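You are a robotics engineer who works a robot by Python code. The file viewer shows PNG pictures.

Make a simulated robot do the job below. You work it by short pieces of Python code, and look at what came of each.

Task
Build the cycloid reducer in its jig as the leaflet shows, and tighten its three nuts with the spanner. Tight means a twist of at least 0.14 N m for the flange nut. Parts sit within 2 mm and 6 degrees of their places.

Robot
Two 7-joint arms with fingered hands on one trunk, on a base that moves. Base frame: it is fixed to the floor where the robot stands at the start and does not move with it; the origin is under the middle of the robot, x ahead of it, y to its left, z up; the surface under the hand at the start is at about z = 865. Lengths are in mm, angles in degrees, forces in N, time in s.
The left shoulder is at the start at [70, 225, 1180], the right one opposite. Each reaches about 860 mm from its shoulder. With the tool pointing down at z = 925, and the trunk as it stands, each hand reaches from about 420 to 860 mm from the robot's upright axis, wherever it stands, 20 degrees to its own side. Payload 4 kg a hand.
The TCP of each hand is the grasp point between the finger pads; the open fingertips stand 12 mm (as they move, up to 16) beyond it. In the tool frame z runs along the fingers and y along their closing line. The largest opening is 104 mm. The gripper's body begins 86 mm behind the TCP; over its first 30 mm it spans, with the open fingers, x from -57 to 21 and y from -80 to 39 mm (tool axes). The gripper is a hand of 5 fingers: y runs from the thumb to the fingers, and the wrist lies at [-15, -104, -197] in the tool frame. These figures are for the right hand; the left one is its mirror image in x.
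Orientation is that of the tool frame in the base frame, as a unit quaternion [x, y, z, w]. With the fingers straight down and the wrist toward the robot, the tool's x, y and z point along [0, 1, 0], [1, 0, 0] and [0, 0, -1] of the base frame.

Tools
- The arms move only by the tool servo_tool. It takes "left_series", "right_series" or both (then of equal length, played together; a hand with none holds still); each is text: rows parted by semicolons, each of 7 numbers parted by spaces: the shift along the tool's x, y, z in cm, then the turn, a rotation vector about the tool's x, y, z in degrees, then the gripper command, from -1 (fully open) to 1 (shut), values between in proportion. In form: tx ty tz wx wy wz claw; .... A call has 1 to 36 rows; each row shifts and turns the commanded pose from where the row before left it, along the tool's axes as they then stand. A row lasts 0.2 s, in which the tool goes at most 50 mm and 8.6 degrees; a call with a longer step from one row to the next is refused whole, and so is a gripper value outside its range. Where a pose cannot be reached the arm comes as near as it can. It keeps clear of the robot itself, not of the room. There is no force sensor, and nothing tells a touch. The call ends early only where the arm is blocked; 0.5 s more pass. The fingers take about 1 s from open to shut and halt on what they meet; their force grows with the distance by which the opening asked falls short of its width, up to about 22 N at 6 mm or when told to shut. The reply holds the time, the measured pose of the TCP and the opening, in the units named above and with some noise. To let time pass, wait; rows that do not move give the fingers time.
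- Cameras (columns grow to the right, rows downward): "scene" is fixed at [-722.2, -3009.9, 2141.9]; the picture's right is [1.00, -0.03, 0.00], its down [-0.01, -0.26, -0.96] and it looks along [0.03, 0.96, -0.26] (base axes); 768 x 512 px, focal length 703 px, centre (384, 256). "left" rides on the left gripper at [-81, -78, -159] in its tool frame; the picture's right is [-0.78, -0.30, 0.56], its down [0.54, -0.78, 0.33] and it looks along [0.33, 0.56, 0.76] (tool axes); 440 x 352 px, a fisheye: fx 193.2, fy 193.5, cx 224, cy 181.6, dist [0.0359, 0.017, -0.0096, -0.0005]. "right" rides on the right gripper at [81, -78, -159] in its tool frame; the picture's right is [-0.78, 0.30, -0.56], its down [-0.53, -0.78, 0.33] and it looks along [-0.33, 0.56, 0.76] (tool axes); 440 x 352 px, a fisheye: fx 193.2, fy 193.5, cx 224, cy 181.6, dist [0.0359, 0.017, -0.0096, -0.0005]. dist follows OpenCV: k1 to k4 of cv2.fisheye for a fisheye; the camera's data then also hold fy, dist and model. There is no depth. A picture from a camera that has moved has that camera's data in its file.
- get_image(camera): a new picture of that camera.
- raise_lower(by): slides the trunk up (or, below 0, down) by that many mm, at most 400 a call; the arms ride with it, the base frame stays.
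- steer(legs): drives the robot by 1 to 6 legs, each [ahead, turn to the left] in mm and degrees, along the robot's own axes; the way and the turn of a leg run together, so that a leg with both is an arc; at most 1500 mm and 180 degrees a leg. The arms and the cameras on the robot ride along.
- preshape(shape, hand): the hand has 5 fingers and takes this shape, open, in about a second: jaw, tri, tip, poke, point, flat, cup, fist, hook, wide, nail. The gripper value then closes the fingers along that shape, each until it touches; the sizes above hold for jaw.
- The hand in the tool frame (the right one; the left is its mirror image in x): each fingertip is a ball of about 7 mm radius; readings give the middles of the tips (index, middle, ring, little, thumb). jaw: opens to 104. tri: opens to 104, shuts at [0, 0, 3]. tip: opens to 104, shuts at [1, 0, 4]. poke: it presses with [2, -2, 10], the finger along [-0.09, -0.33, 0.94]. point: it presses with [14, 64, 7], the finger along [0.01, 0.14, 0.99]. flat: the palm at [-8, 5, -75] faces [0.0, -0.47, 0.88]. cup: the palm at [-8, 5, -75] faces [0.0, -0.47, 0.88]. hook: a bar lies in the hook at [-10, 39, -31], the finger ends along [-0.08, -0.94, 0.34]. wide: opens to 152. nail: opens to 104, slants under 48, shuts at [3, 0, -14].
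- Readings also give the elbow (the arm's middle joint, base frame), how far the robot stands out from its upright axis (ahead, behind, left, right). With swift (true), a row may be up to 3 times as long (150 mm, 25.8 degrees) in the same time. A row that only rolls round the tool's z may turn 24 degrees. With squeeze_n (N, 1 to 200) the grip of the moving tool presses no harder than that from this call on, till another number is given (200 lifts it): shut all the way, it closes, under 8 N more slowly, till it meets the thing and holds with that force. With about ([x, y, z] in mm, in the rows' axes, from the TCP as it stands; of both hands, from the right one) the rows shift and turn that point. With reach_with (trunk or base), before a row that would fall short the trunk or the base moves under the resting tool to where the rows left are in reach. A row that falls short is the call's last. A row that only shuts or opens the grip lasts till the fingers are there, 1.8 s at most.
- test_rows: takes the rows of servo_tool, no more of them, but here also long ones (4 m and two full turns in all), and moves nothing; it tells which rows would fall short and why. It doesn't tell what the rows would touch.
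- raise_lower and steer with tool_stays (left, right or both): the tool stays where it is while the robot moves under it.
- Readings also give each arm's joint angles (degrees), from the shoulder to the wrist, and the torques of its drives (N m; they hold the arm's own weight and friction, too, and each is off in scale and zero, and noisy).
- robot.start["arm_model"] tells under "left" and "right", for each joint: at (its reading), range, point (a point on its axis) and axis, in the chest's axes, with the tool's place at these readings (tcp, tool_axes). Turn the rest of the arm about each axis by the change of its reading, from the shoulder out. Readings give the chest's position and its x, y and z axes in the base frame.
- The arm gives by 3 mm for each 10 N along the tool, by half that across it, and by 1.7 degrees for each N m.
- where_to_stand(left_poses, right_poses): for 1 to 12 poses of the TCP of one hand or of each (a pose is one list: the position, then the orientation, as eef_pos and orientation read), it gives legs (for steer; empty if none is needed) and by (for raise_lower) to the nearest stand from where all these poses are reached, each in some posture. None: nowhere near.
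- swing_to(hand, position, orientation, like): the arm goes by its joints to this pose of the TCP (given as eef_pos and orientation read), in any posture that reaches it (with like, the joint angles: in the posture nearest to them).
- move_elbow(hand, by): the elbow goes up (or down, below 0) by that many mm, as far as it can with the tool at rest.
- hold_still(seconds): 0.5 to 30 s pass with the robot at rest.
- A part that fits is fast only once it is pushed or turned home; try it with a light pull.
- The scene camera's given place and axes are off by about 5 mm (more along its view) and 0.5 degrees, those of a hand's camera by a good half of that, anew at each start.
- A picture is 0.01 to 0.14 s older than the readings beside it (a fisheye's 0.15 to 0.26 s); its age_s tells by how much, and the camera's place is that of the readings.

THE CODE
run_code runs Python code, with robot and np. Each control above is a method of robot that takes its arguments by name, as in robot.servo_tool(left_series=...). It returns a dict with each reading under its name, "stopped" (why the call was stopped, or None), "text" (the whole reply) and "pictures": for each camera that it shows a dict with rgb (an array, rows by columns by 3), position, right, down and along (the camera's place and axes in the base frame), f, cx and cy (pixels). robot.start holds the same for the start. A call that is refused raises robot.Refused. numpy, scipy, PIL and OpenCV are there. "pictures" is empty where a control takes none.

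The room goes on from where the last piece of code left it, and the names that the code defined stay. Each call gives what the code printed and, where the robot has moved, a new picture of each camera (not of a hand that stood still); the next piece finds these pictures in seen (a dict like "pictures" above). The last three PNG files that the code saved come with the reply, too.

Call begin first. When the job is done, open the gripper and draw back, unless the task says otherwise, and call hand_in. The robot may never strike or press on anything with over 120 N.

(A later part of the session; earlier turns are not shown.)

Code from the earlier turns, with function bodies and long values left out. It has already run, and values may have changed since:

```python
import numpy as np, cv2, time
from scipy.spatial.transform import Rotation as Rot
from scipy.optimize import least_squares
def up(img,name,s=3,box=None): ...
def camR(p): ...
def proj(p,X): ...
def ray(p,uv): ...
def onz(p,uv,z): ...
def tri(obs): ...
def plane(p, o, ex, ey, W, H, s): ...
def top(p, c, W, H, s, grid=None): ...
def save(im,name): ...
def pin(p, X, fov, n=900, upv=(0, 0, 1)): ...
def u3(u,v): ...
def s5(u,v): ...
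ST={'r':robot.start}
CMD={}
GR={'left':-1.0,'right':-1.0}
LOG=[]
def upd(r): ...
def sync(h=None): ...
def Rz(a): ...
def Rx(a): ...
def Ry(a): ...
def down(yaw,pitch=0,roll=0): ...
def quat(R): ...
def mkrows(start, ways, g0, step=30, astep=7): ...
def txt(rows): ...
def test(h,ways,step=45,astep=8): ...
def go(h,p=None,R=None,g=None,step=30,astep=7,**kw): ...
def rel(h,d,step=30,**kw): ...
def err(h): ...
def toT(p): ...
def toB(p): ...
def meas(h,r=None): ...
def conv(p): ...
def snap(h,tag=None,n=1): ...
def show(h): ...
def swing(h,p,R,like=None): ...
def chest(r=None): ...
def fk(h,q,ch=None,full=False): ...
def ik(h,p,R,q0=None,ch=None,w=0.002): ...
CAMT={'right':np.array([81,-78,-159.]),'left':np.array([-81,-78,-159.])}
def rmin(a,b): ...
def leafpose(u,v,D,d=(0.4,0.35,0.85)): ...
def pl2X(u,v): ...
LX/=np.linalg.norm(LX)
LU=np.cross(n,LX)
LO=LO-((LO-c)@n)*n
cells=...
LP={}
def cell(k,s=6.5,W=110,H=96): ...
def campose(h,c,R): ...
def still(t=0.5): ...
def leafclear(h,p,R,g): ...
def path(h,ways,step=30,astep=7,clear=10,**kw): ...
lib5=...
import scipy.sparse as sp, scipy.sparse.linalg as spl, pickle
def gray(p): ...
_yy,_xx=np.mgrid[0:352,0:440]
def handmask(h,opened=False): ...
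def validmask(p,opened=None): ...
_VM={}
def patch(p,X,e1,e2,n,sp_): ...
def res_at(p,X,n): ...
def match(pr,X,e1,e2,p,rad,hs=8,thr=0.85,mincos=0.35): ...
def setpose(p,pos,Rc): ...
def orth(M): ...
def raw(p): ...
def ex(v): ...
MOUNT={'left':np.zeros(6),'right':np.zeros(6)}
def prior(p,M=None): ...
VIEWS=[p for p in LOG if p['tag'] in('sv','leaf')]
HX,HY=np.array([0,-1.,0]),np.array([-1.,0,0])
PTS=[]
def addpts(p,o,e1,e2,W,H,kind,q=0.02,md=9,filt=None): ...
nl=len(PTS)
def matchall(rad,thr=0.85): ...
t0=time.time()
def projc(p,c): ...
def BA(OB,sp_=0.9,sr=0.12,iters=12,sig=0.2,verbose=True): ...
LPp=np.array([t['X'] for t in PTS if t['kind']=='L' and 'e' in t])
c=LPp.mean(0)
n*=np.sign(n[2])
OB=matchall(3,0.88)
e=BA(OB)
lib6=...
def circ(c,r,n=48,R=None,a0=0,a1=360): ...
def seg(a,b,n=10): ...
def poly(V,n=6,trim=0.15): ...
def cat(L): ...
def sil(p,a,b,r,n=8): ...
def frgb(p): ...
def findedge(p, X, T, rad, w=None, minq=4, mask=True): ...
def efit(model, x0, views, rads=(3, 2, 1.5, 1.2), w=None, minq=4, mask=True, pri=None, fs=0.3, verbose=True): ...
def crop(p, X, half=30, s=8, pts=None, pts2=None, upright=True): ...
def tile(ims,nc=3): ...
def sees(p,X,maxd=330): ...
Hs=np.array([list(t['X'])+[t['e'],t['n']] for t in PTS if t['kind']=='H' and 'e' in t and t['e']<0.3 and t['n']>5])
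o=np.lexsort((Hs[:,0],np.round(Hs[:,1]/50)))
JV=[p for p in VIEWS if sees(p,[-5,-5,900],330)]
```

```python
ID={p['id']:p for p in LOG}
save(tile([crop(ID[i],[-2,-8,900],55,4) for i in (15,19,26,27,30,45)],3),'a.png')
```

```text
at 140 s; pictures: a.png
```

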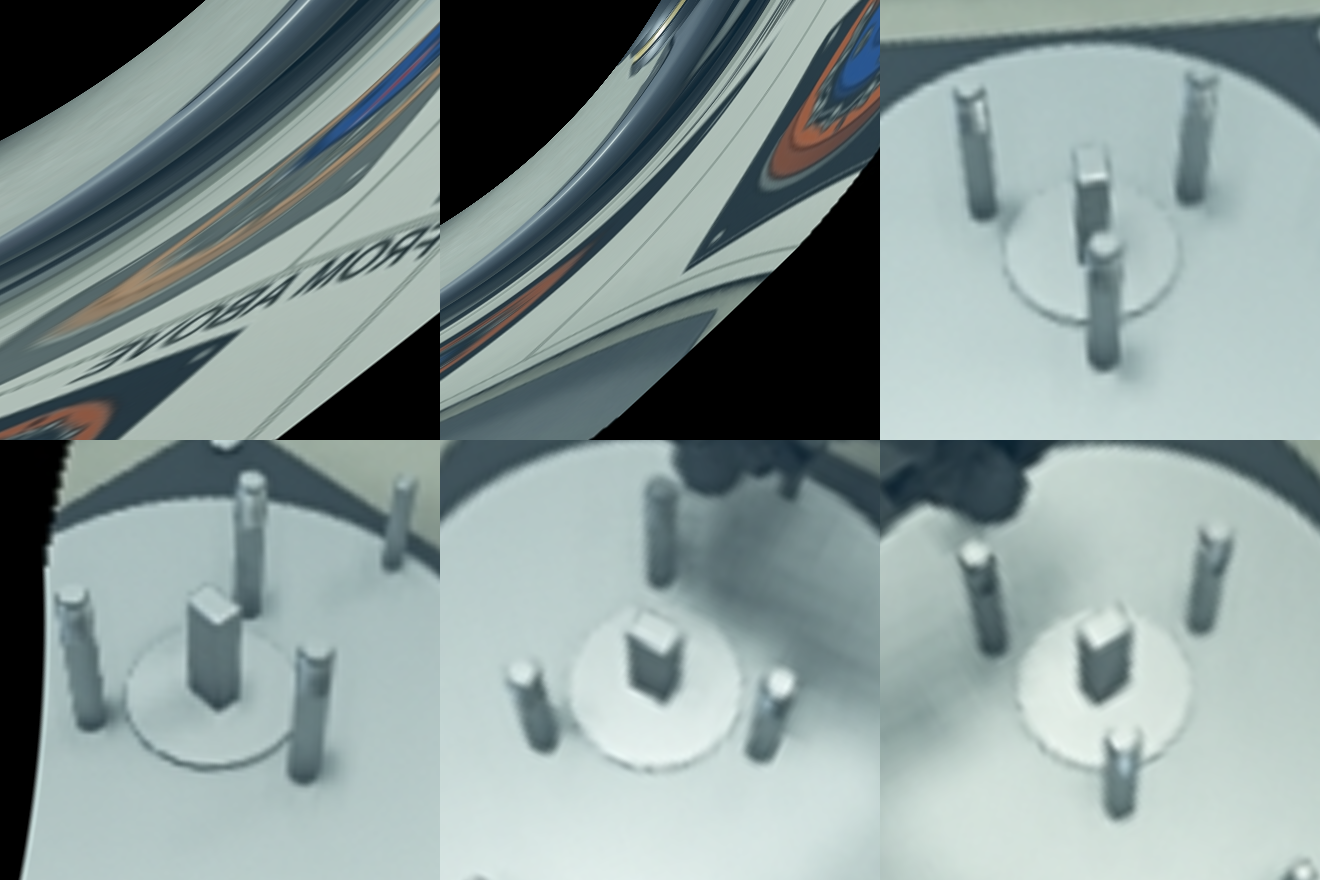

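```python
lib7=r'''
def projc(p,c):
    r=np.hypot(c[...,0],c[...,1]); th=np.arctan2(r,c[...,2]); k=p['dist']; t=np.minimum(th,1.3)
    s=th*(1+k[0]*t**2+k[1]*t**4+k[2]*t**6+k[3]*t**8)/np.maximum(r,1e-9)
    return np.stack([p['cx']+p['f']*c[...,0]*s,p['cy']+p['fy']*c[...,1]*s],-1)
def proj(p,X):
    c=(np.asarray(X,float)-p['position'])@camR(p).T
    if p.get('model')=='fisheye': return projc(p,c)
    return np.stack([p['cx']+p['f']*c[...,0]/c[...,2],p['cy']+p['f']*c[...,1]/c[...,2]],-1)
GRAYW=np.ones(3)/3
def farmask(p,X,c):
    v=p['position'][:2]-np.asarray(c)[:2]; e=X[:,:2]-np.asarray(c)[:2]; return (e@v)<np.sum(e*e,1)
'''
exec(lib7); open('lib2.py','a').write(lib7)
JV=[p for p in VIEWS if sees(p,[-5,-5,900],380)]; print([p['id'] for p in JV])
def m(x,p):
    X,T=circ(x[:3],x[3],90); return X,T,GRAYW,farmask(p,X,x)
base=efit(m,[-4,-10,881,78.5],JV,rads=(5,3,2,1.5))
def m(x,p):
    X,T=circ(x[:3],x[3],90); return X,T,None,farmask(p,X,x)
col=efit(m,[base[0],base[1],base[2]+2,23],JV,rads=(3,2,1.5),minq=2)
STUD=[]
for a in (270,30,150):
    c=base[:2]+32*np.array([np.cos(np.radians(a)),np.sin(np.radians(a))])
    vs=[p for p in JV if np.hypot(*(p['position'][:2]-c))>70]
    x=efit(lambda x,p: sil(p,[x[0],x[1],base[2]+3],[x[0],x[1],base[2]+28],x[2],10),[c[0],c[1],4],vs); STUD.append(x)
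DOW=[]
for a in (0,180):
    c=base[:2]+70.5*np.array([np.cos(np.radians(a)),np.sin(np.radians(a))])
    vs=[p for p in JV if np.hypot(*(p['position'][:2]-c))>70]
    x=efit(lambda x,p: sil(p,[x[0],x[1],base[2]+3],[x[0],x[1],base[2]+20],x[2],10),[c[0],c[1],2.5],vs); DOW.append(x)
print(np.mean(STUD,0),np.mean(DOW,0),np.degrees(np.arctan2(DOW[0][1]-DOW[1][1],DOW[0][0]-DOW[1][0])))
def ladder(c,z0,z1,dz=5): return [[c[0],c[1],z] for z in np.arange(z0,z1+.1,dz)]
pts=sum([ladder(s,880,930,10) for s in STUD+DOW+[base]],[])
save(tile([crop(ID[i],[-2,-8,900],80,4,pts) for i in (26,27,31,46)],2),'a.png')
```

```text
[26, 27, 28, 29, 30, 31, 33, 43, 44, 45, 46, 47]
fit [ -4.21  -7.97 886.51  77.46] sd [0.03 0.02 0.08 0.03] n 802 med 0.09 in 0.99
fit [ -4.31  -8.04 888.6   22.18] sd [0.03 0.03 0.11 0.03] n 646 med 0.17 in 0.91
fit [ -4.39 -40.09   3.88] sd [0.06 0.04 0.03] n 179 med 0.12 in 0.99
fit [23.62  7.84  3.83] sd [0.06 0.04 0.03] n 200 med 0.09 in 0.99
fit [-31.77   8.14   3.88] sd [0.05 0.05 0.04] n 169 med 0.14 in 0.98
fit [65.93 -8.41  2.8 ] sd [0.08 0.05 0.04] n 182 med 0.15 in 0.92
fit [-74.48  -7.81   2.85] sd [0.05 0.05 0.04] n 119 med 0.16 in 0.98
[-4.181 -8.034  3.862] [-4.276 -8.107  2.825] -0.24570629060064503
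at 140 s; pictures: a.png
```

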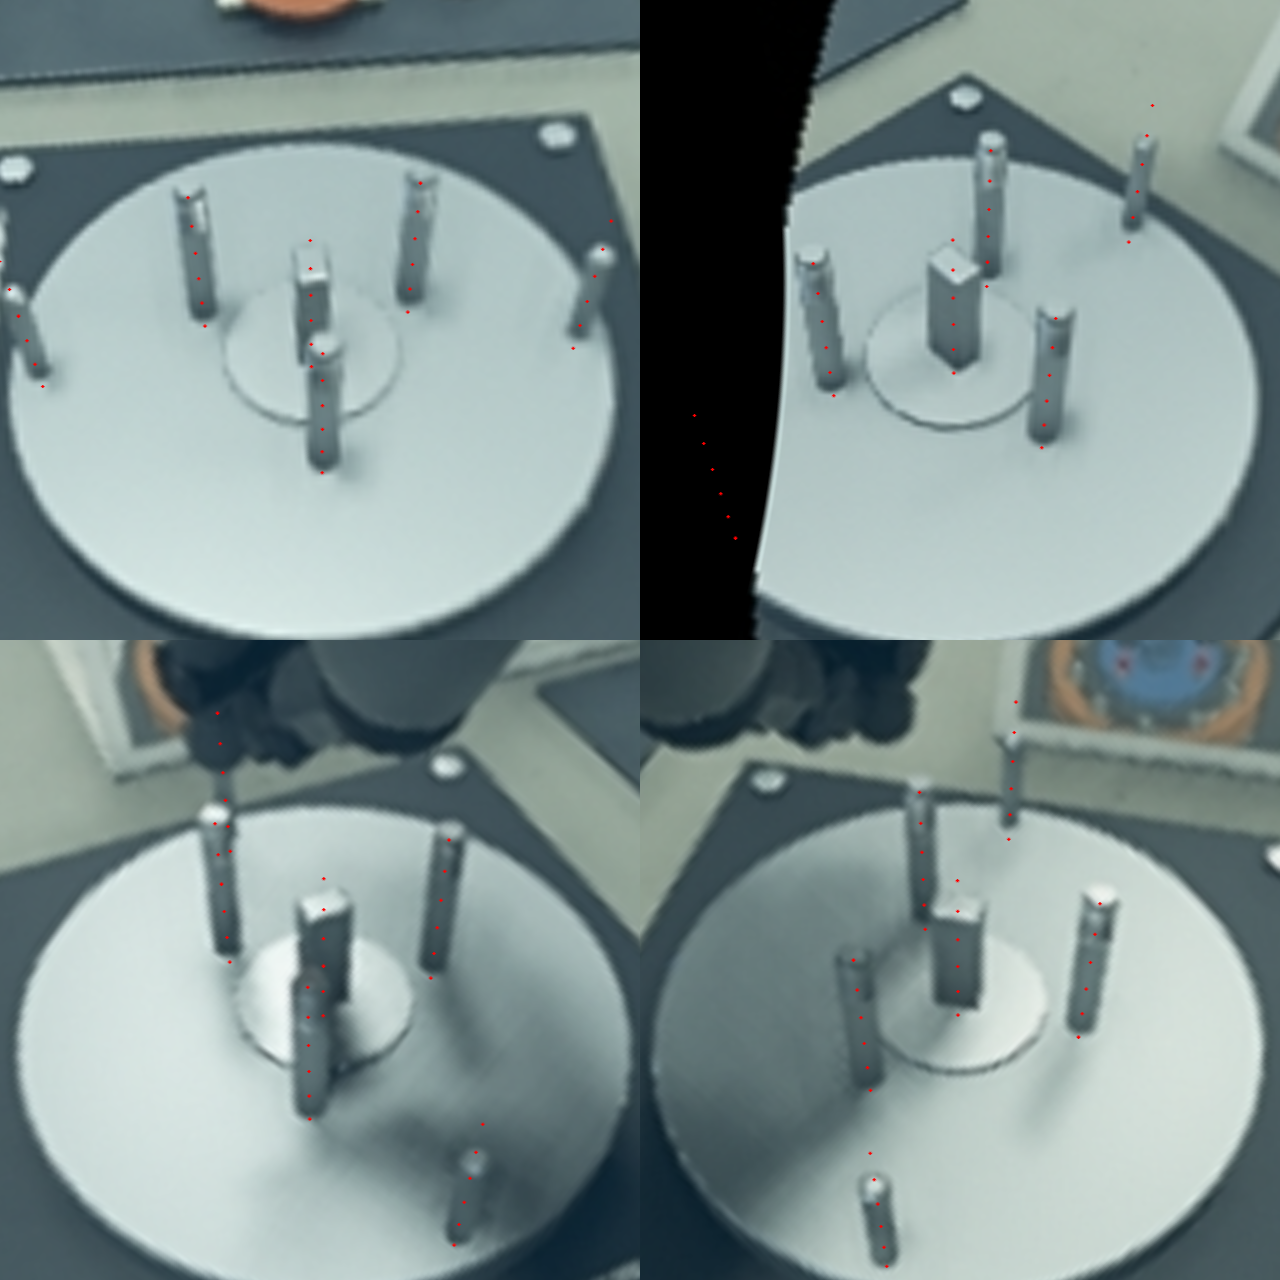

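```python
JC=np.array([-4.22,-8.03]); JY=-0.25; ZB=886.5
def pol(r,a): return r*np.array([np.cos(np.radians(a)),np.sin(np.radians(a))])
def vis(X,maxd=360): return [p for p in VIEWS if sees(p,np.asarray(X,float),maxd)]
BRASS=np.array([0.6,0.2,-0.8])
print('bushes')
BU=[]
for c in ([55,-430],[-33,-409],[-98,-428]):
    vs=vis([*c,890],380)
    def m(x,p):
        X1,T1=circ(x[:3],x[3],24); X2,T2=circ(x[:3],x[4],16); return np.vstack([X1,X2]),np.vstack([T1,T2]),np.vstack([np.tile(BRASS,(24,1)),np.tile(-BRASS,(16,1))])
    x=efit(m,[*c,892,7.3,4.3],vs,rads=(7,5,3,2,1.2)); BU.append(x); print([p['id'] for p in vs])
print('cams')
CA=[]
for c in ([68,181],[-123,171]):
    vs=vis([*c,875]); 
    def m(x,p):
        X,T=circ(x[:3],x[3],40); return X,T,BRASS,farmask(p,X,x)
    CA.append(efit(m,[*c,875,16],vs,rads=(5,3,2,1.2)))
print('spacer')
def m(x,p):
    X,T=circ(x[:3],x[3],40); X2,T2=circ(x[:3],x[4],20); return np.vstack([X,X2]),np.vstack([T,T2]),None,np.r_[farmask(p,X,x),~farmask(p,X2,x)]
SPC=efit(m,[9,168,876,22.5,7.8],vis([9,168,876]),rads=(4,3,2,1.2))
print('flange')
def m(x,p):
    X,T=circ(x[:3],x[3],60); return X,T,np.array([-.7,0,.7]),farmask(p,X,x)
FL=efit(m,[74,256,881.6,44],vis([74,256,880]),rads=(4,3,2,1.2))
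def m(x,p):
    X,T=circ(x[:3],x[3],30); X2,T2=circ(x[:3],x[4],20); return np.vstack([X,X2]),np.vstack([T,T2]),None,np.r_[~farmask(p,X,x),np.ones(20,bool)]
HUB=efit(m,[FL[0],FL[1],897,14,8],vis([74,256,880]),rads=(4,3,2,1.2))
print('ring')
def m(x,p):
    X,T=circ(x[:3],x[3],90); return X,T,np.array([.7,0,-.7]),farmask(p,X,x)
RG=efit(m,[63,393,891.4,78],vis([63,393,890],400),rads=(4,3,2,1.2))
def discholes(x,p):
    L=[];U=[]
    for k in range(7):
        c=x[:3] if k==6 else np.r_[x[:2]+pol(x[4] if k%2==0 else x[5],x[3]+60*k),x[2]]; r=x[8] if k==6 else x[6+k%2]
        L.append(circ(c,r,32 if k==6 else 20)); U.append(~farmask(p,L[-1][0],c))
    return (*cat(L),None,np.concatenate(U))
print('discs')
WD=efit(discholes,[-86,406,882.8,-66,32,35,11,8.5,17],vis([-86,406,883],400),rads=(4,3,2,1.2))
DD=efit(discholes,[-86,277,882.8,5,32,35,11,8.5,17],vis([-86,277,883],400),rads=(4,3,2,1.2),minq=2)
ims=[]
for b in BU: ims.append(crop(ID[22],b[:3]-[0,0,10],25,6,np.vstack([circ(b[:3],b[3],16)[0],circ([b[0],b[1],863.5],b[3],16)[0]])))
for b in CA: ims.append(crop(ID[43],b[:3]-[0,0,5],25,6,np.vstack([circ(b[:3],b[3],16)[0],circ([b[0],b[1],863.5],b[3],16)[0]])))
ims.append(crop(ID[40],SPC[:3],30,5,np.vstack([circ(SPC[:3],SPC[3],16)[0],circ([SPC[0],SPC[1],873.3],SPC[3],16)[0]])))
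save(tile(ims,3),'a.png')
```

```text
bushes
fit [  64.31 -429.07  893.24    7.66   -7.7 ] sd [0.06 0.07 0.09 0.04 0.05] n 319 med 0.20 in 0.87
[8, 16, 19, 20, 21, 22, 23, 24]
fit [ -29.63 -408.21  893.41    7.67    3.4 ] sd [0.05 0.06 0.14 0.04 0.05] n 225 med 0.19 in 0.91
[21, 22, 23, 24, 25, 27]
fit [ -96.37 -426.57  892.89    7.51    3.62] sd [0.06 0.07 0.16 0.05 0.06] n 159 med 0.15 in 0.84
[21, 22, 24, 25]
cams
fit [ 67.2  179.32 875.19  16.19] sd [0.06 0.05 0.13 0.06] n 237 med 0.06 in 1.00
fit [-128.76  167.64  873.28   16.9 ] sd [0.09 0.08 0.3  0.11] n 97 med 0.18 in 0.96
spacer
fit [  6.65 167.06 877.4   22.7    7.66] sd [0.04 0.04 0.11 0.05 0.07] n 354 med 0.11 in 0.94
flange
fit [ 72.16 256.76 881.57  43.97] sd [0.05 0.04 0.1  0.04] n 375 med 0.10 in 1.00
fit [ 72.13 256.74 897.    13.62   7.89] sd [0.06 0.04 0.08 0.06 0.04] n 372 med 0.17 in 0.90
ring
fit [ 62.36 393.53 891.08  78.3 ] sd [0.05 0.04 0.11 0.05] n 338 med 0.11 in 1.00
discs
fit [-92.21 407.7  883.32 -65.31  31.98  35.09  10.96   8.57  17.  ] sd [0.04 0.05 0.14 0.07 0.06 0.06 0.05 0.05 0.07] n 314 med 0.11 in 0.98
fit [-93.03 277.39 882.87   4.82  32.12  35.03  10.67   8.27  16.64] sd [0.04 0.05 0.18 0.08 0.06 0.07 0.06 0.06 0.08] n 307 med 0.17 in 0.86
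at 140 s; pictures: a.png
```

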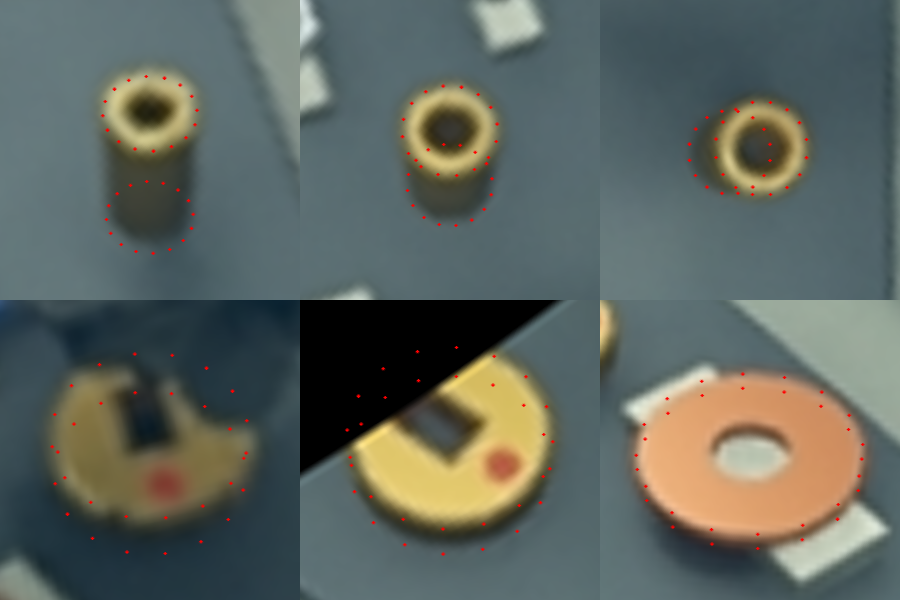

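```python
lib8=r'''
def shape(h,s):
    r=upd(robot.preshape(shape=s,hand=h)); GR[h]=-1.0; return r
def grip(h,g,**kw): return go(h,None,None,g=g,**kw)
def tips(h): return np.array(ST['r'][h+'_fingertips'])
def go(h,p=None,R=None,g=None,step=30,astep=7,**kw): return path(h,[(p,R,g)],step,astep,**kw)
'''
exec(lib8); open('lib2.py','a').write(lib8)
import inspect
go('left',[-40,230,1000],down(-10))
go('right',[-60,-40,990],down(0))
FT={}; SH={}
for s in ('tri','tip','nail','jaw'):
    shape('right',s); print(s)
    for g in (-1,-0.5,0,0.3,0.5,0.7,0.85,1):
        grip('right',g); still(); FT[s,g]=tips('right'); print(g,ST['r']['right_opening'],tips('right').tolist())
        if g==0.7: SH[s]=(snap('left'),snap('right'))
c=meas('right')[0]+[0,0,30]
save(tile([crop(SH[s][0],c,80,2) for s in SH]+[crop(SH[s][1],c,80,2) for s in SH],4),'a.png')
```

```text
tri
-1 102.9 [[8.8, 57.3, 3.0], [-8.7, 59.3, 4.1], [-25.5, -7.4, -55.3], [-36.1, -9.2, -61.7], [-0.3, -60.3, 1.6]]
-0.5 78.4 [[8.7, 46.1, 3.5], [-8.6, 46.4, 3.3], [-25.1, -6.5, -55.7], [-36.8, -7.8, -62.0], [0.0, -47.2, 3.4]]
0 52.0 [[9.8, 33.6, 4.6], [-9.8, 32.8, 4.4], [-25.1, -6.5, -55.7], [-36.8, -7.8, -62.0], [-0.1, -34.6, 3.3]]
0.3 35.4 [[8.4, 24.8, 3.7], [-8.9, 24.9, 4.5], [-24.5, -7.5, -56.6], [-36.8, -7.8, -62.0], [-0.5, -27.1, 2.9]]
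0.5 25.3 [[9.5, 20.0, 3.8], [-9.1, 20.0, 4.2], [-24.7, -8.4, -54.9], [-36.5, -8.6, -62.2], [0.0, -21.0, 2.9]]
0.7 14.5 [[9.1, 14.7, 3.8], [-9.3, 14.5, 3.3], [-25.5, -8.3, -55.6], [-36.5, -8.6, -62.2], [-0.5, -15.4, 3.1]]
0.85 7.7 [[8.7, 11.5, 3.6], [-9.2, 10.7, 4.2], [-25.4, -7.1, -55.1], [-36.9, -8.1, -61.4], [-0.3, -12.9, 2.6]]
1 0.2 [[9.7, 2.2, 3.2], [-9.9, -0.3, 0.7], [-25.0, -7.2, -62.3], [-36.5, -7.7, -68.5], [-0.8, 5.3, -0.8]]
tip
-1 97.9 [[-0.3, 57.7, 1.8], [-8.4, -3.7, -47.3], [-25.5, -7.0, -54.6], [-37.3, -7.5, -62.8], [0.9, -58.9, 1.7]]
-0.5 78.3 [[0.1, 46.3, 3.8], [-8.4, -3.7, -47.3], [-25.5, -7.0, -54.6], [-37.3, -7.5, -62.8], [0.3, -47.5, 3.3]]
0 51.4 [[0.2, 33.0, 4.2], [-8.4, -3.7, -47.3], [-25.5, -7.0, -54.6], [-37.3, -7.5, -62.8], [0.4, -34.3, 3.2]]
0.3 34.1 [[0.3, 24.6, 4.2], [-8.4, -3.7, -47.3], [-25.5, -7.0, -54.6], [-37.1, -8.0, -61.4], [0.3, -26.2, 3.1]]
0.5 26.4 [[-0.5, 20.4, 3.6], [-8.0, -4.5, -46.9], [-25.5, -7.5, -55.1], [-36.7, -7.9, -62.7], [0.2, -20.9, 3.2]]
0.7 13.6 [[1.6, 14.5, 3.8], [-8.3, -3.4, -47.1], [-25.1, -7.1, -55.2], [-36.7, -7.9, -62.7], [0.4, -15.7, 3.0]]
0.85 5.5 [[0.1, 11.7, 4.3], [-8.4, -4.0, -47.2], [-25.1, -7.4, -55.1], [-36.7, -7.9, -62.7], [0.1, -10.8, 3.6]]
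1 0.1 [[2.3, 4.0, 3.9], [-9.0, -4.2, -50.7], [-25.6, -6.9, -59.4], [-36.1, -8.2, -65.3], [-2.0, -5.6, 3.4]]
nail
-1 95.4 [[0.6, 53.9, 4.6], [-8.4, -4.1, -46.7], [-26.1, -7.4, -55.8], [-36.7, -8.1, -62.0], [0.1, -58.8, 1.6]]
-0.5 77.5 [[0.2, 45.6, 4.4], [-9.3, -3.8, -46.5], [-25.0, -6.9, -55.1], [-36.2, -8.2, -61.9], [0.5, -46.6, 2.6]]
0 52.2 [[0.0, 32.5, -10.9], [-8.7, -4.5, -47.1], [-24.6, -6.9, -57.4], [-36.7, -8.0, -62.3], [0.4, -34.4, -11.9]]
0.3 36.6 [[3.2, 25.3, -13.6], [-8.7, -4.5, -47.1], [-24.8, -6.8, -55.6], [-37.1, -7.7, -61.7], [0.6, -26.1, -15.3]]
0.5 25.6 [[1.4, 20.2, -14.4], [-8.7, -4.5, -47.1], [-24.8, -6.8, -55.6], [-36.4, -7.6, -61.6], [2.5, -21.3, -15.0]]
0.7 14.7 [[2.7, 15.3, -12.8], [-8.4, -3.8, -46.7], [-24.8, -6.8, -55.6], [-36.4, -7.6, -61.6], [2.2, -14.1, -15.2]]
0.85 8.5 [[2.6, 10.8, -14.6], [-8.4, -3.8, -46.7], [-24.8, -6.8, -55.6], [-36.4, -7.6, -61.6], [3.2, -11.9, -14.8]]
1 0.2 [[4.7, 2.7, -13.9], [-7.7, -4.5, -52.9], [-24.9, -7.2, -59.1], [-36.3, -7.3, -65.9], [2.3, -5.7, -14.8]]
jaw
-1 98.3 [[5.9, 53.4, 3.9], [-11.6, 58.1, 4.8], [-26.5, 60.5, -0.2], [-42.8, 57.1, -19.0], [0.1, -59.3, 2.5]]
-0.5 76.7 [[6.3, 46.4, 4.1], [-11.1, 46.6, 3.6], [-27.4, 47.2, 0.2], [-42.5, 47.7, -14.0], [0.4, -47.3, 3.8]]
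0 51.3 [[5.9, 33.3, 4.3], [-11.0, 33.7, 4.2], [-26.8, 32.6, -0.5], [-43.2, 36.1, -12.1], [-0.8, -32.9, 2.8]]
0.3 37.8 [[6.2, 25.6, 3.9], [-11.2, 24.9, 4.0], [-26.2, 26.2, -0.8], [-43.4, 28.0, -12.4], [-0.1, -25.6, 3.2]]
0.5 27.2 [[6.4, 20.4, 3.8], [-11.3, 20.0, 3.4], [-27.1, 20.7, 0.3], [-43.1, 22.5, -12.1], [0.1, -20.9, 3.0]]
0.7 17.0 [[5.6, 15.7, 4.8], [-11.0, 15.2, 4.0], [-26.3, 16.0, -0.3], [-43.3, 18.0, -12.3], [-1.2, -14.5, 2.0]]
0.85 7.9 [[6.7, 11.4, 4.1], [-10.4, 11.6, 3.9], [-25.8, 11.4, -0.4], [-42.7, 14.5, -12.0], [0.1, -11.9, 3.7]]
1 0.2 [[5.1, 0.7, 3.2], [-10.4, 4.7, 3.9], [-27.7, 4.4, 0.6], [-41.9, 6.0, -12.5], [-2.4, 3.1, -0.1]]
at 198 s; pictures: scene, right, left, a.png
```

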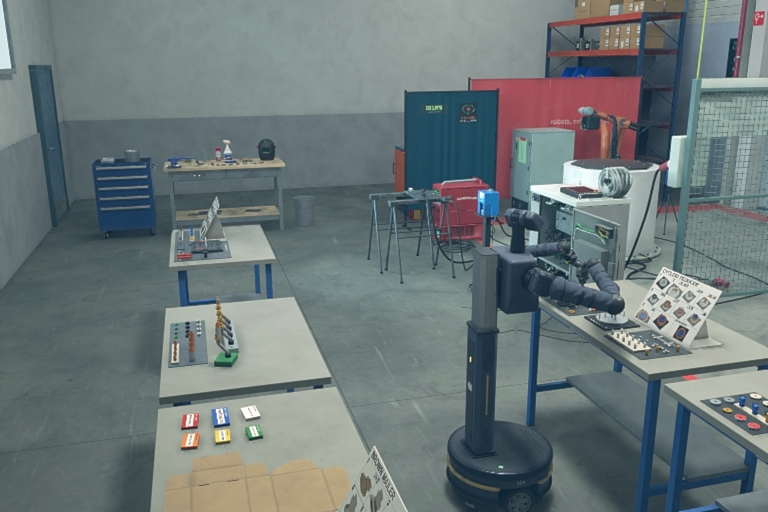

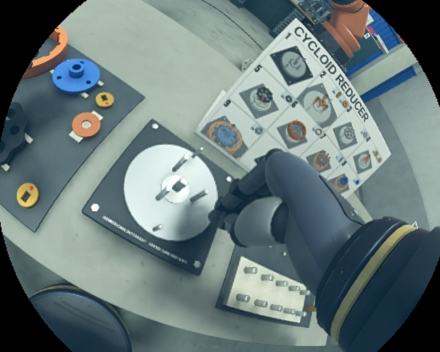

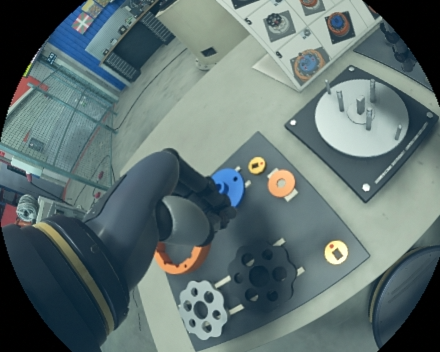

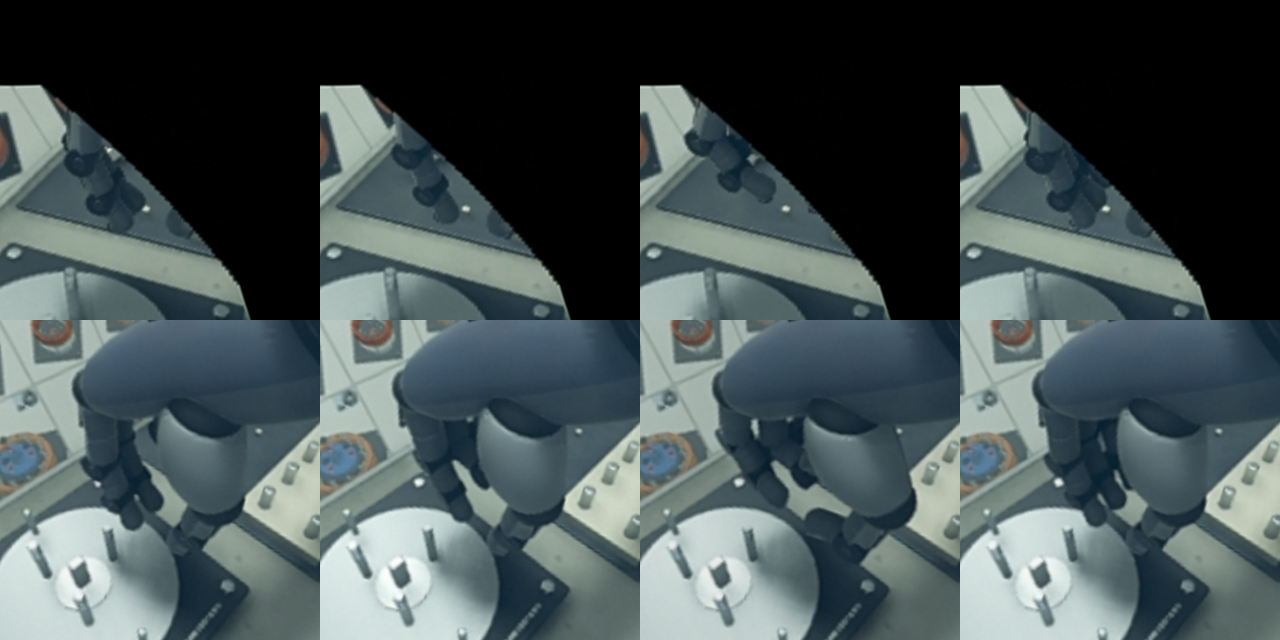

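```python
def rectV(x,z):
    c=np.array(x[:2]); R=Rz(x[2])[:2,:2]; return np.c_[c+np.array([[1,-1],[1,1],[-1,1],[-1,-1]])*np.array(x[3:5])@R.T,np.full(4,z)]
def boxsil(p,x,zt,zb,n=25):
    V=rectV(x,zt); L=[]
    for a,b in zip(V,np.roll(V,-1,0)):
        out=np.cross(b-a,[0,0,1]); near=(p['position']-a)@out>0; dz=np.array([0,0,(zb-zt) if near else 0]); L.append(seg(a+dz+(b-a)*.02,b+dz-(b-a)*.02,n))
    return cat(L)
def near(p,X,d=420): return np.linalg.norm(X-p['position'],axis=1)<d
SVV=[p for p in VIEWS if p['tag']=='sv']
def mk(sign,same=False):
    def m(x,p):
        X,T=boxsil(p,x,x[5],x[5] if same else x[6]); return X,T,sign*GRAYW,near(p,X)
    return m
E_RM=efit(mk(-1),[-13,-307,-0.25,128,147,865,860.5],SVV,rads=(5,3,2,1.2),minq=8)
E_LM=efit(mk(-1),[-15,306,-0.25,141,170,865,860.5],SVV,rads=(5,3,2,1.2),minq=8)
E_JP=efit(mk(-1),[-4.2,-8,-0.25,98,98,872.6,860.5],SVV,rads=(5,3,2,1.2),minq=8)
E_RK=efit(mk(1,True),[-91,-277,-0.25,45,109,877.3],SVV,rads=(5,3,2,1.2),minq=8)
def m(x,p):
    X,T=circ(x[:3],x[3],90); return X,T,GRAYW
E_B=efit(m,base,JV)
# nominal camera in the tool frame
NOM={}
for h in ('left','right'):
    ps=[p for p in LOG if p['cam']==h and h+'_eef_pos' in p['r'] and p['tag'] in ('sv','leaf')]
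    c=np.array([meas(h,p['r'])[1].T@(raw(p)[0]-meas(h,p['r'])[0]) for p in ps]); Rs=Rot.from_matrix([raw(p)[1]@meas(h,p['r'])[1] for p in ps]); Rm=Rs.mean()
    print(h,c.mean(0),c.std(0),np.degrees((Rs*Rm.inv()).as_rotvec().std(0))); print(Rm.as_matrix()); NOM[h]=(c.mean(0),Rm.as_matrix())
```

```text
fit [ -10.95 -307.77   -0.26  135.    149.78  864.66  862.09] sd [0.05 0.04 0.02 0.06 0.05 0.11 0.12] n 669 med 0.09 in 0.99
fit [-12.53 307.17  -0.28 150.06 174.92 864.13 861.77] sd [0.04 0.03 0.02 0.06 0.05 0.1  0.12] n 687 med 0.11 in 0.98
fit [ -4.3   -7.94  -0.26  99.86  99.65 870.89 862.38] sd [0.03 0.02 0.02 0.04 0.03 0.08 0.1 ] n 1310 med 0.11 in 0.99
fit [ -90.8  -277.58   -0.29   45.31  110.12  877.48] sd [0.03 0.03 0.02 0.03 0.03 0.07] n 641 med 0.11 in 1.00
fit [ -4.19  -7.96 886.26  77.57] sd [0.03 0.02 0.06 0.02] n 1008 med 0.10 in 0.97
left [ -80.928  -78.029 -159.965] [0.868 0.801 0.751] [0.072 0.108 0.105]
[[-0.777 -0.296  0.556]
 [ 0.534 -0.777  0.333]
 [ 0.333  0.555  0.762]]
right [  80.634  -78.378 -158.864] [0.929 0.833 0.959] [0.066 0.073 0.073]
[[-0.776  0.296 -0.556]
 [-0.535 -0.777  0.333]
 [-0.334  0.556  0.761]]
at 198 s; pictures: none, as the robot has not moved
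```

```python
lib9=r'''
RN=orth(np.array([[-0.7765,0.296,-0.556],[-0.5345,-0.777,0.333],[-0.3335,0.5555,0.7615]]))
RCN={'right':RN,'left':RN*np.array([[1,-1,-1],[-1,1,1],[-1,1,1]])}
def static_edges(p):
    L=[];W=[]
    for x,sg,same in ((E_RM,-1,0),(E_LM,-1,0),(E_JP,-1,0),(E_RK,1,1)):
        X,T=boxsil(p,x,x[5],x[5] if same else x[6],30); L.append((X,T)); W.append(np.tile(sg*GRAYW,(len(X),1)))
    for f in EXTRA:
        X,T,w=f(p); L.append((X,T)); W.append(np.broadcast_to(w,(len(X),3)))
    X,T=cat(L); W=np.vstack(W); k=near(p,X,450); return X[k],T[k],W[k]
EXTRA=[lambda p:(*circ(E_B[:3],E_B[3],72),GRAYW)]
def loc(p,verbose=False):
    a,Rc=prior(p); setpose(p,a,Rc); d=np.zeros(6)
    cand=[t for t in MAP if sees(p,t['X'],480)]
    if len(cand)>70: cand=[cand[i] for i in np.linspace(0,len(cand)-1,70).astype(int)]
    ms=[(t['X'],match(t['ref'],t['X'],t['e1'],t['e2'],p,3.5,thr=0.88)) for t in cand]; ms=[(X,m[0]) for X,m in ms if m]
    PX=np.array([m[0] for m in ms]).reshape(-1,3); PU=np.array([m[1] for m in ms]).reshape(-1,2)
    X,T,W=static_edges(p); q=dict(p)
    for rad in (3,1.5,1.0):
        U,N,ok,_=findedge(p,X,T,rad,W,8)
        def f(d):
            setpose(q,a+d[:3],Rc@ex(np.radians(d[3:]))); return np.r_[(proj(q,PX)-PU).ravel(),np.sum((proj(q,X[ok])-U[ok])*N[ok],1)]
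        sg=np.r_[np.full(2*len(PX),0.2),np.full(ok.sum(),0.45)]; sc=0.25*rad
        def ff(d):
            r=f(d); r=np.sign(r)*sc*np.sqrt(np.log1p((r/sc)**2)); return np.r_[r/sg,d[:3]/0.8,d[3:]/0.08]
        s=least_squares(ff,d,method='lm',x_scale=[1,1,1,.2,.2,.2]); d=s.x; setpose(p,a+d[:3],Rc@ex(np.radians(d[3:])))
    r=f(d); sd=np.sqrt(np.diag(np.linalg.inv(s.jac.T@s.jac)))
    p['locinfo']='pts %d edges %d med %.2f in %.2f d %s sd %s'%(len(PX),ok.sum(),np.median(abs(r)),np.mean(abs(r)<0.5),np.round(d,2),np.round(sd[:3],2))
    if verbose or np.median(abs(r))>0.25 or sd[:3].max()>0.45: print('loc',p['id'],p['locinfo'])
    p['tool']=toolpose(p); return p
def toolpose(p):
    h=p['cam']; m=MOUNT[h]; Rc=ex(m[3:]).T@camR(p); a=p['position']-m[:3]@Rc; R=Rc.T@RCN[h]; return a-R@CAMT[h],R
def look(h,n=2,t=0.0,verbose=False):
    if t: still(t)
    return loc(snap(h,'w',n=n),verbose)
def perr(p,pos=None,R=None):
    h=p['cam']; pos=CMD[h][0] if pos is None else pos; R=CMD[h][1] if R is None else R
    return p['tool'][0]-pos,np.degrees(Rot.from_matrix(p['tool'][1]@R.T).as_rotvec())
def obspose(h,c,X,yaw,pitch=-35,d=(0.4,0.45,0.8)):
    d=np.array(d,float)*([-1,1,1] if h=='left' else 1); Rn=down(yaw,pitch); R=rmin(Rn@d,np.asarray(X,float)-c)@Rn; return campose(h,c,R)
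'''
exec(lib9); open('lib2.py','a').write(lib9)
MAP=[t for t in PTS if 'e' in t and t['e']<0.25 and t['n']>5 and (t['kind']=='L' or (t['X'][2]<878.9 and (t['X'][1]<100 or t['X'][2]<873.8)))]
print(len(MAP))
for i in (22,27,30,37,45):
    p=dict(ID[i]); t0=time.time(); loc(p,True); print(p['position']-ID[i]['position'],time.time()-t0, p['tool'][0]-meas(p['cam'],p['r'])[0])
p,R=obspose('left',np.array([0,200,1020.]),[-4,-8,930],-60); print(p,ik('left',p,R),leafclear('left',p,R,1)); print(test('left',[(p+[0,0,40],R),(p,R)]))
```

```text
174
loc 22 pts 51 edges 164 med 0.06 in 1.00 d [-0.51  0.15 -0.16 -0.06 -0.01 -0.06] sd [0.18 0.17 0.19]
[ 0.096 -0.144  0.062] 0.08356332778930664 [-0.887 -0.465  0.82 ]
loc 27 pts 65 edges 250 med 0.07 in 0.99 d [ 0.11 -0.02 -0.06  0.06  0.04  0.04] sd [0.1  0.12 0.18]
[-0.116 -0.044 -0.459] 0.09278011322021484 [-0.205 -1.799 -0.716]
loc 30 pts 29 edges 277 med 0.11 in 1.00 d [-0.02 -0.35 -0.16  0.    0.06 -0.01] sd [0.23 0.24 0.14]
[-0.162  0.118 -0.06 ] 0.05532193183898926 [-1.458 -1.075 -0.7  ]
loc 37 pts 12 edges 105 med 0.07 in 0.95 d [ 0.07 -1.   -0.2  -0.01 -0.03  0.04] sd [0.32 0.23 0.27]
[-0.055 -0.036  0.313] 0.0479426383972168 [ 0.311 -0.423  1.302]
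loc 45 pts 55 edges 311 med 0.12 in 1.00 d [-0.74 -0.5   0.19 -0.01  0.01 -0.11] sd [0.16 0.17 0.17]
[0.02  0.114 0.168] 0.1067037582397461 [ 0.44  -0.564  0.407]
[136.975  95.035 929.743] (array([ 56.4,  15.6, -24.1,  43.9,  94.2, -63.8, -71.4]), 0.0) 75.54926364979961
every row is in reach
left fingertips at the last pose, as now bent (base frame): [[625.0, 443.0, 929.0], [639.0, 455.0, 929.0], [650.0, 465.0, 932.0], [659.0, 480.0, 943.0], [629.0, 451.0, 932.0]]
at 198 s; pictures: scene
```

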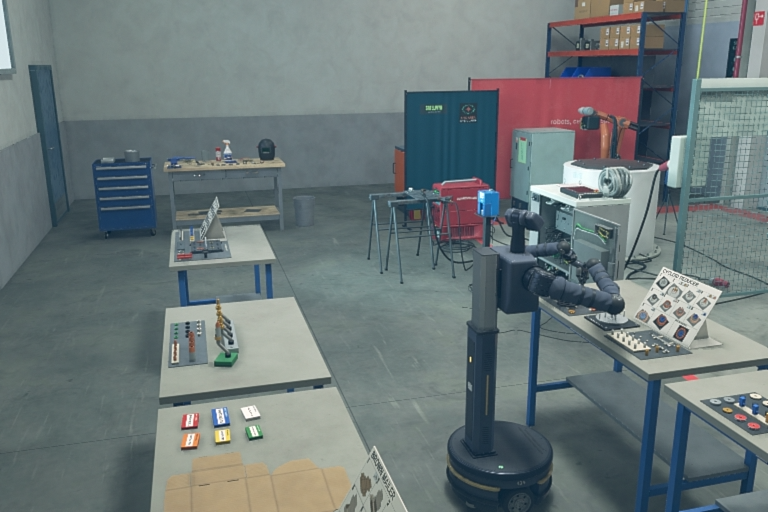

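```python
OBS_L=obspose('left',np.array([0,200,1020.]),[-4,-8,930],-60)
go('right',[-10,-40,985],down(0)); shape('right','tri'); grip('right',0.5)
path('left',[(OBS_L[0]+[0,20,50],OBS_L[1]),(OBS_L[0],None)])
o=look('left',t=0.5,verbose=True); print(perr(o))
p=look('right',verbose=True); print(perr(p))
for d in ([1,0,0],[1,0,0],[0,1,0],[0,-2,0],[0,0,-1],[0,0,-2],[0,0,-4],[0,0,-4],[0,0,-8],[0,0,-8],[0,0,27],[-0.5,0,0],[-0.5,0,0],[0,0,0],[0,0.3,0],[0,0.3,0],[0,0,-27],[0,0,27]):
    t0=ST['r']['time_s']; rel('right',d,step=8); t1=ST['r']['time_s']; p=look('right',n=1); p2=look('right',n=1,t=0.5); print(d,'%.1f'%(t1-t0),np.round(perr(p)[0],2),np.round(np.r_[perr(p2)],2),'read',err('right')[0])
o=look('left',verbose=True); print(perr(o))
save(crop(o,meas('right')[0]+[0,0,10],90,5),'a.png')
```

```text
loc 56 pts 48 edges 227 med 0.10 in 0.92 d [ 0.87 -1.43  0.98 -0.02 -0.08 -0.09] sd [0.18 0.1  0.22]
(array([ 0.383, -0.016,  2.794]), array([ 0.159, -0.13 , -0.032]))
loc 57 pts 58 edges 281 med 0.07 in 1.00 d [-0.38  0.22 -0.68 -0.07 -0.08 -0.07] sd [0.15 0.15 0.14]
(array([ 1.592, -4.544, -0.647]), array([-0.461,  0.164, -0.003]))
[1, 0, 0] 0.5 [ 0.73 -4.55 -0.61] [ 1.88 -3.7  -0.67 -0.43  0.14  0.03] read [ 3.28 -2.79 -0.8 ]
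[1, 0, 0] 0.6 [ 1.28 -3.67 -0.78] [ 2.51 -2.94 -0.84 -0.45  0.16  0.  ] read [ 3.66 -1.79 -0.1 ]
[0, 1, 0] 0.6 [ 1.77 -3.6  -0.96] [ 1.67 -2.5  -0.02 -0.46  0.14 -0.  ] read [ 1.45 -2.14 -0.4 ]
[0, -2, 0] 0.7 [ 1.37 -2.82 -0.15] [ 1.52 -3.04 -0.32 -0.43  0.16  0.02] read [ 2.11 -2.47 -0.  ]
[0, 0, -1] 0.5 [ 1.79 -3.01  0.29] [ 1.94 -2.96 -0.86 -0.46  0.15  0.  ] read [ 2.93 -2.47 -1.7 ]
[0, 0, -2] 0.7 [ 1.91 -3.92  0.02] [ 2.2  -3.41 -0.58 -0.48  0.16 -0.01] read [ 3.18 -2.73  0.1 ]
[0, 0, -4] 0.6 [ 1.34 -2.87  0.29] [ 1.53 -2.81 -0.64 -0.48  0.18 -0.02] read [ 1.58 -1.71 -0.5 ]
[0, 0, -4] 0.6 [ 1.55 -2.57  0.  ] [ 1.83 -2.62 -0.25 -0.47  0.15 -0.01] read [ 2.55 -2.37 -1.2 ]
[0, 0, -8] 0.6 [ 1.81 -3.42 -0.11] [ 2.14 -3.41 -0.47 -0.45  0.14  0.01] read [ 2.55 -1.96  0.2 ]
[0, 0, -8] 0.5 [ 2.24 -3.19  0.18] [ 2.42 -3.12 -0.88 -0.47  0.18 -0.01] read [ 1.94 -2.32 -0.7 ]
[0, 0, 27] 1.2 [ 1.76 -3.33 -1.49] [ 1.96 -3.19 -0.86 -0.45  0.16  0.01] read [ 3.59 -1.91 -1.7 ]
[-0.5, 0, 0] 0.3 [ 2.46 -3.19 -0.91] [ 2.45 -3.28 -0.94 -0.45  0.15  0.01] read [ 4.06 -2.   -1.8 ]
[-0.5, 0, 0] 0.5 [ 2.35 -3.2  -0.5 ] [ 2.5  -1.99 -0.16 -0.46  0.15 -0.01] read [ 3.18 -0.94 -0.  ]
[0, 0, 0] 0.3 [ 2.51 -1.88 -0.12] [ 2.5  -1.98 -0.16 -0.46  0.16 -0.  ] read [ 3.25 -1.06 -0.1 ]
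[0, 0.3, 0] 0.3 [ 2.51 -2.28 -0.18] [ 2.51 -2.28 -0.16 -0.46  0.16 -0.01] read [ 3.25 -1.36 -0.1 ]
[0, 0.3, 0] 0.3 [ 2.5  -2.58 -0.17] [ 2.5  -2.57 -0.16 -0.46  0.16 -0.  ] read [ 3.25 -1.66 -0.1 ]
[0, 0, -27] 1.4 [ 3.67 -3.62  0.71] [ 3.67 -3.58  0.4  -0.48  0.18 -0.03] read [ 5.   -2.51 -0.2 ]
[0, 0, 27] 1.2 [ 1.74 -1.57 -0.1 ] [ 1.06 -1.93  0.34 -0.46  0.13 -0.01] read [ 1.24 -0.64  0.6 ]
loc 94 pts 48 edges 226 med 0.11 in 0.92 d [ 0.93 -1.36  1.05 -0.01 -0.08 -0.1 ] sd [0.19 0.11 0.22]
(array([0.39 , 0.204, 2.864]), array([ 0.15 , -0.123, -0.013]))
at 226 s; pictures: scene, right, left, a.png
```

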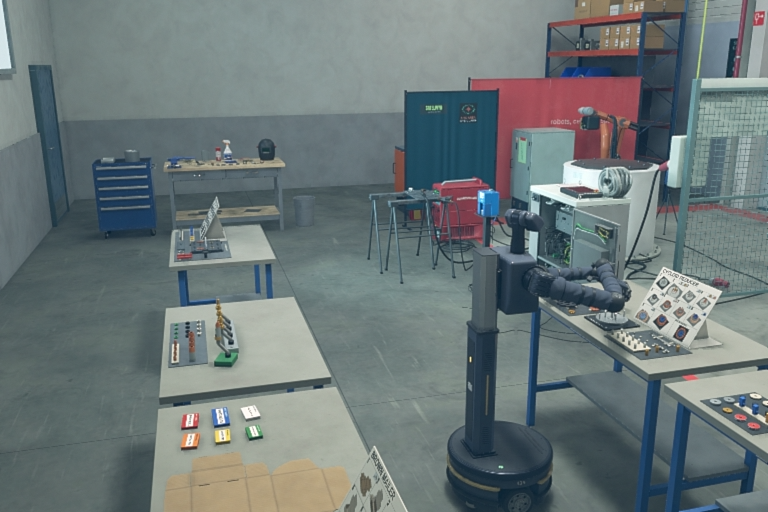

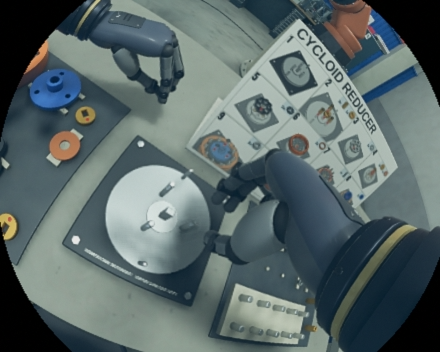

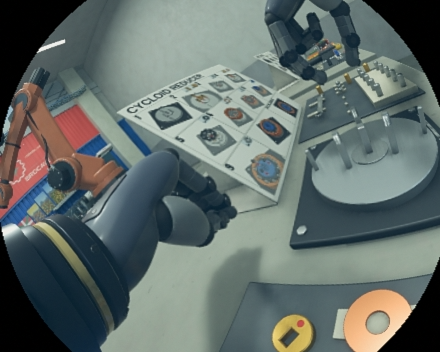

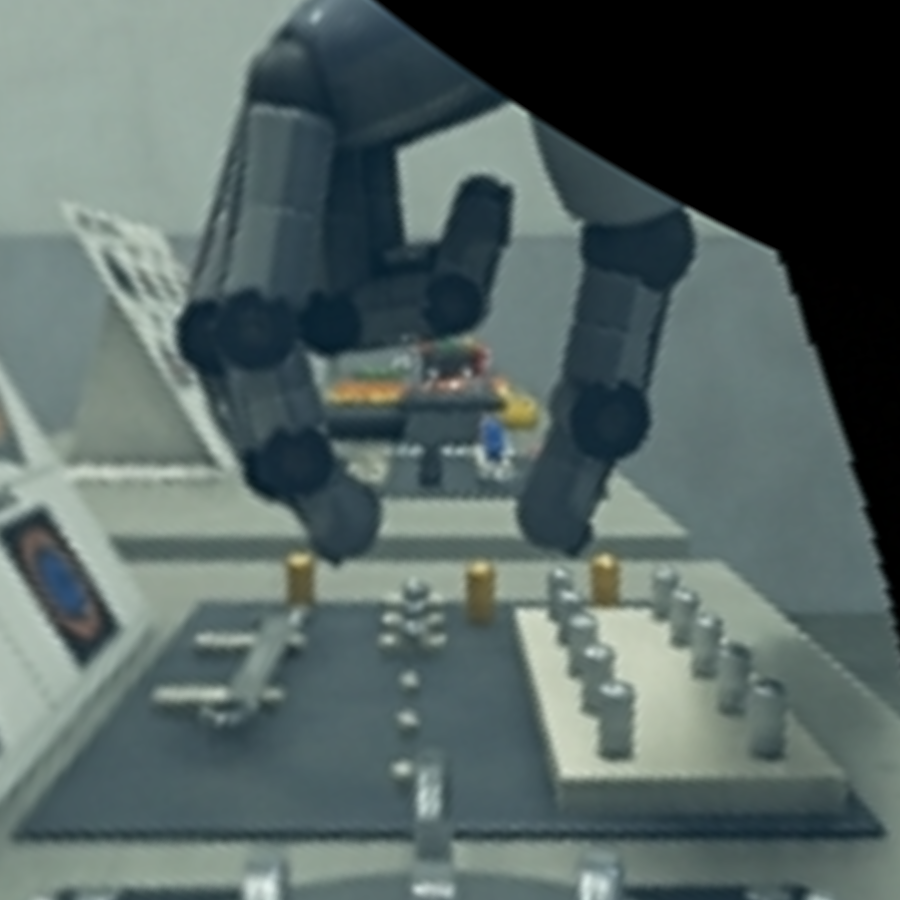

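```python
def trial(name,f,n=8):
    E=[]
    for i in range(n):
        f(1 if i%2 else -1); E.append(perr(look('right',n=1,t=0.5))[0])
    E=np.array(E); print(name,'mean',E.mean(0),'std',E.std(0),'dstd',np.diff(E,axis=0).std(0)/1.41); return E
E1=trial('2mm',lambda s:rel('right',[0,0,2*s]),10)
E2=trial('20mm slow',lambda s:rel('right',[0,0,20*s],step=2),10)
E3=trial('20mm fast',lambda s:rel('right',[0,0,20*s],step=20),10)
E4=trial('18+2',lambda s:(rel('right',[0,0,18*s],step=20),rel('right',[0,0,2*s])),10)
E5=trial('20+zero rows',lambda s:path('right',[(CMD['right'][0]+[0,0,20*s],None),(None,None),(None,None),(None,None)],step=10),10)
print(np.round(E2,2))
```

```text
2mm mean [ 1.907 -1.898 -0.154] std [0.282 0.381 0.314] dstd [0.267 0.277 0.27 ]
20mm slow mean [ 1.741 -2.656  0.303] std [0.421 0.444 0.497] dstd [0.366 0.439 0.467]
20mm fast mean [ 1.397 -3.86   0.037] std [0.729 0.689 0.963] dstd [0.507 0.512 0.782]
18+2 mean [ 2.263 -2.464  0.033] std [0.653 0.792 0.657] dstd [0.608 0.442 0.544]
20+zero rows mean [ 1.623 -2.213 -0.505] std [0.822 0.524 0.638] dstd [0.607 0.637 0.538]
[[ 1.71 -2.67 -0.24]
 [ 1.66 -2.85  0.97]
 [ 1.04 -2.33  0.92]
 [ 1.95 -2.96  0.51]
 [ 1.67 -3.12 -0.15]
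 [ 1.27 -1.86 -0.09]
 [ 1.84 -1.89 -0.32]
 [ 1.56 -2.94  0.44]
 [ 2.03 -2.87  0.98]
 [ 2.68 -3.06  0.02]]
at 309 s; pictures: scene
```

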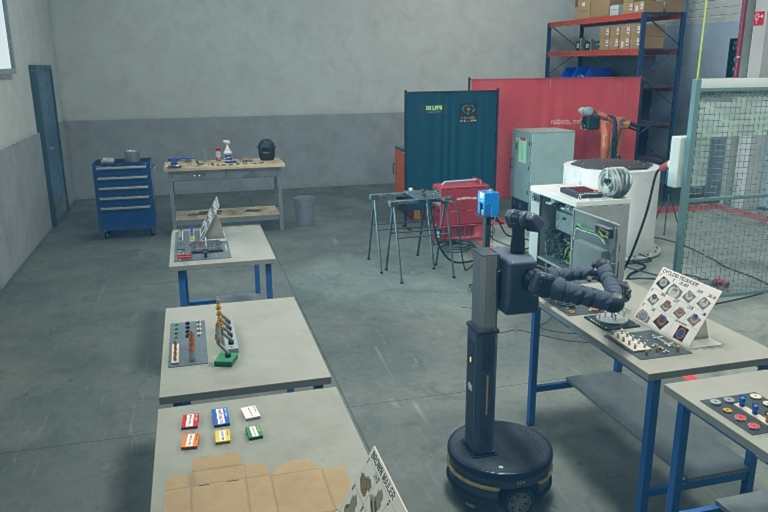

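```python
lib10=r'''
def gw(w): return float(np.clip(1-w/52.0,-1,1))
def rebase(h,n=1,t=0.5):
    p=look(h,n=n,t=t); CMD[h]=p['tool']; return p
def nudge(h,pos,R=None,step=2.5,lift=1.6,**kw):
    pos=np.asarray(pos,float); R=CMD[h][1] if R is None else R
    if np.linalg.norm(pos-CMD[h][0])<1.2: return path(h,[(pos+[0,0,lift+0.6],R),(None,None),(pos,R)],step=4,**kw)
    return go(h,pos,R,step=step,**kw)
def aim(h,pos,R,tol=0.45,tolz=0.8,maxit=5,quiet=False):
    pos=np.asarray(pos,float)
    for i in range(maxit+1):
        p=rebase(h); e,a=perr(p,pos,R)
        if (np.hypot(e[0],e[1])<tol and abs(e[2])<tolz and np.linalg.norm(a)<0.3) or i==maxit: break
        nudge(h,pos,R)
    if not quiet: print('aim',h,i,np.round(e,2),np.round(a,2))
    return p
def tipsW(h,p=None):
    a,R=p['tool'] if p is not None else CMD[h]; return tips(h)@R.T+a
'''
exec(lib10); open('lib2.py','a').write(lib10)
def bush_pre(b,yaw):
    R=down(yaw); t=np.array([b[0],b[1],889.8])-R@np.array([0,1.6,0])
    path('right',[([CMD['right'][0][0],CMD['right'][0][1],990],None,gw(30)),([t[0],t[1],990],R),(t+[0,0,30],R)])
    aim('right',t+[0,0,30],R,tol=1.0,tolz=1.5)
    go('right',t,R,step=4); p=aim('right',t,R,tol=0.6); return p
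p=bush_pre(BU[2],10); print(tipsW('right',p)); print(p['locinfo'])
save(crop(p,BU[2][:3],40,8,tipsW('right',p)[[0,1,4]],circ(BU[2][:3],7,16)[0]),'a.png')
```

```text
aim right 1 [ 0.03  0.15 -0.05] [-0.13  0.21 -0.06]
aim right 5 [ 0.12  0.77 -0.5 ] [ 0.11 -0.18  0.43]
[[ -78.335 -413.137  886.488]
 [ -74.651 -431.472  885.565]
 [-100.298 -452.336  945.348]
 [ -99.899 -463.456  951.529]
 [-120.79  -430.511  886.125]]
pts 52 edges 217 med 0.10 in 0.98 d [-1.56 -0.65  0.44 -0.02  0.03 -0.09] sd [0.08 0.18 0.24]
at 324 s; pictures: scene, right, a.png
```

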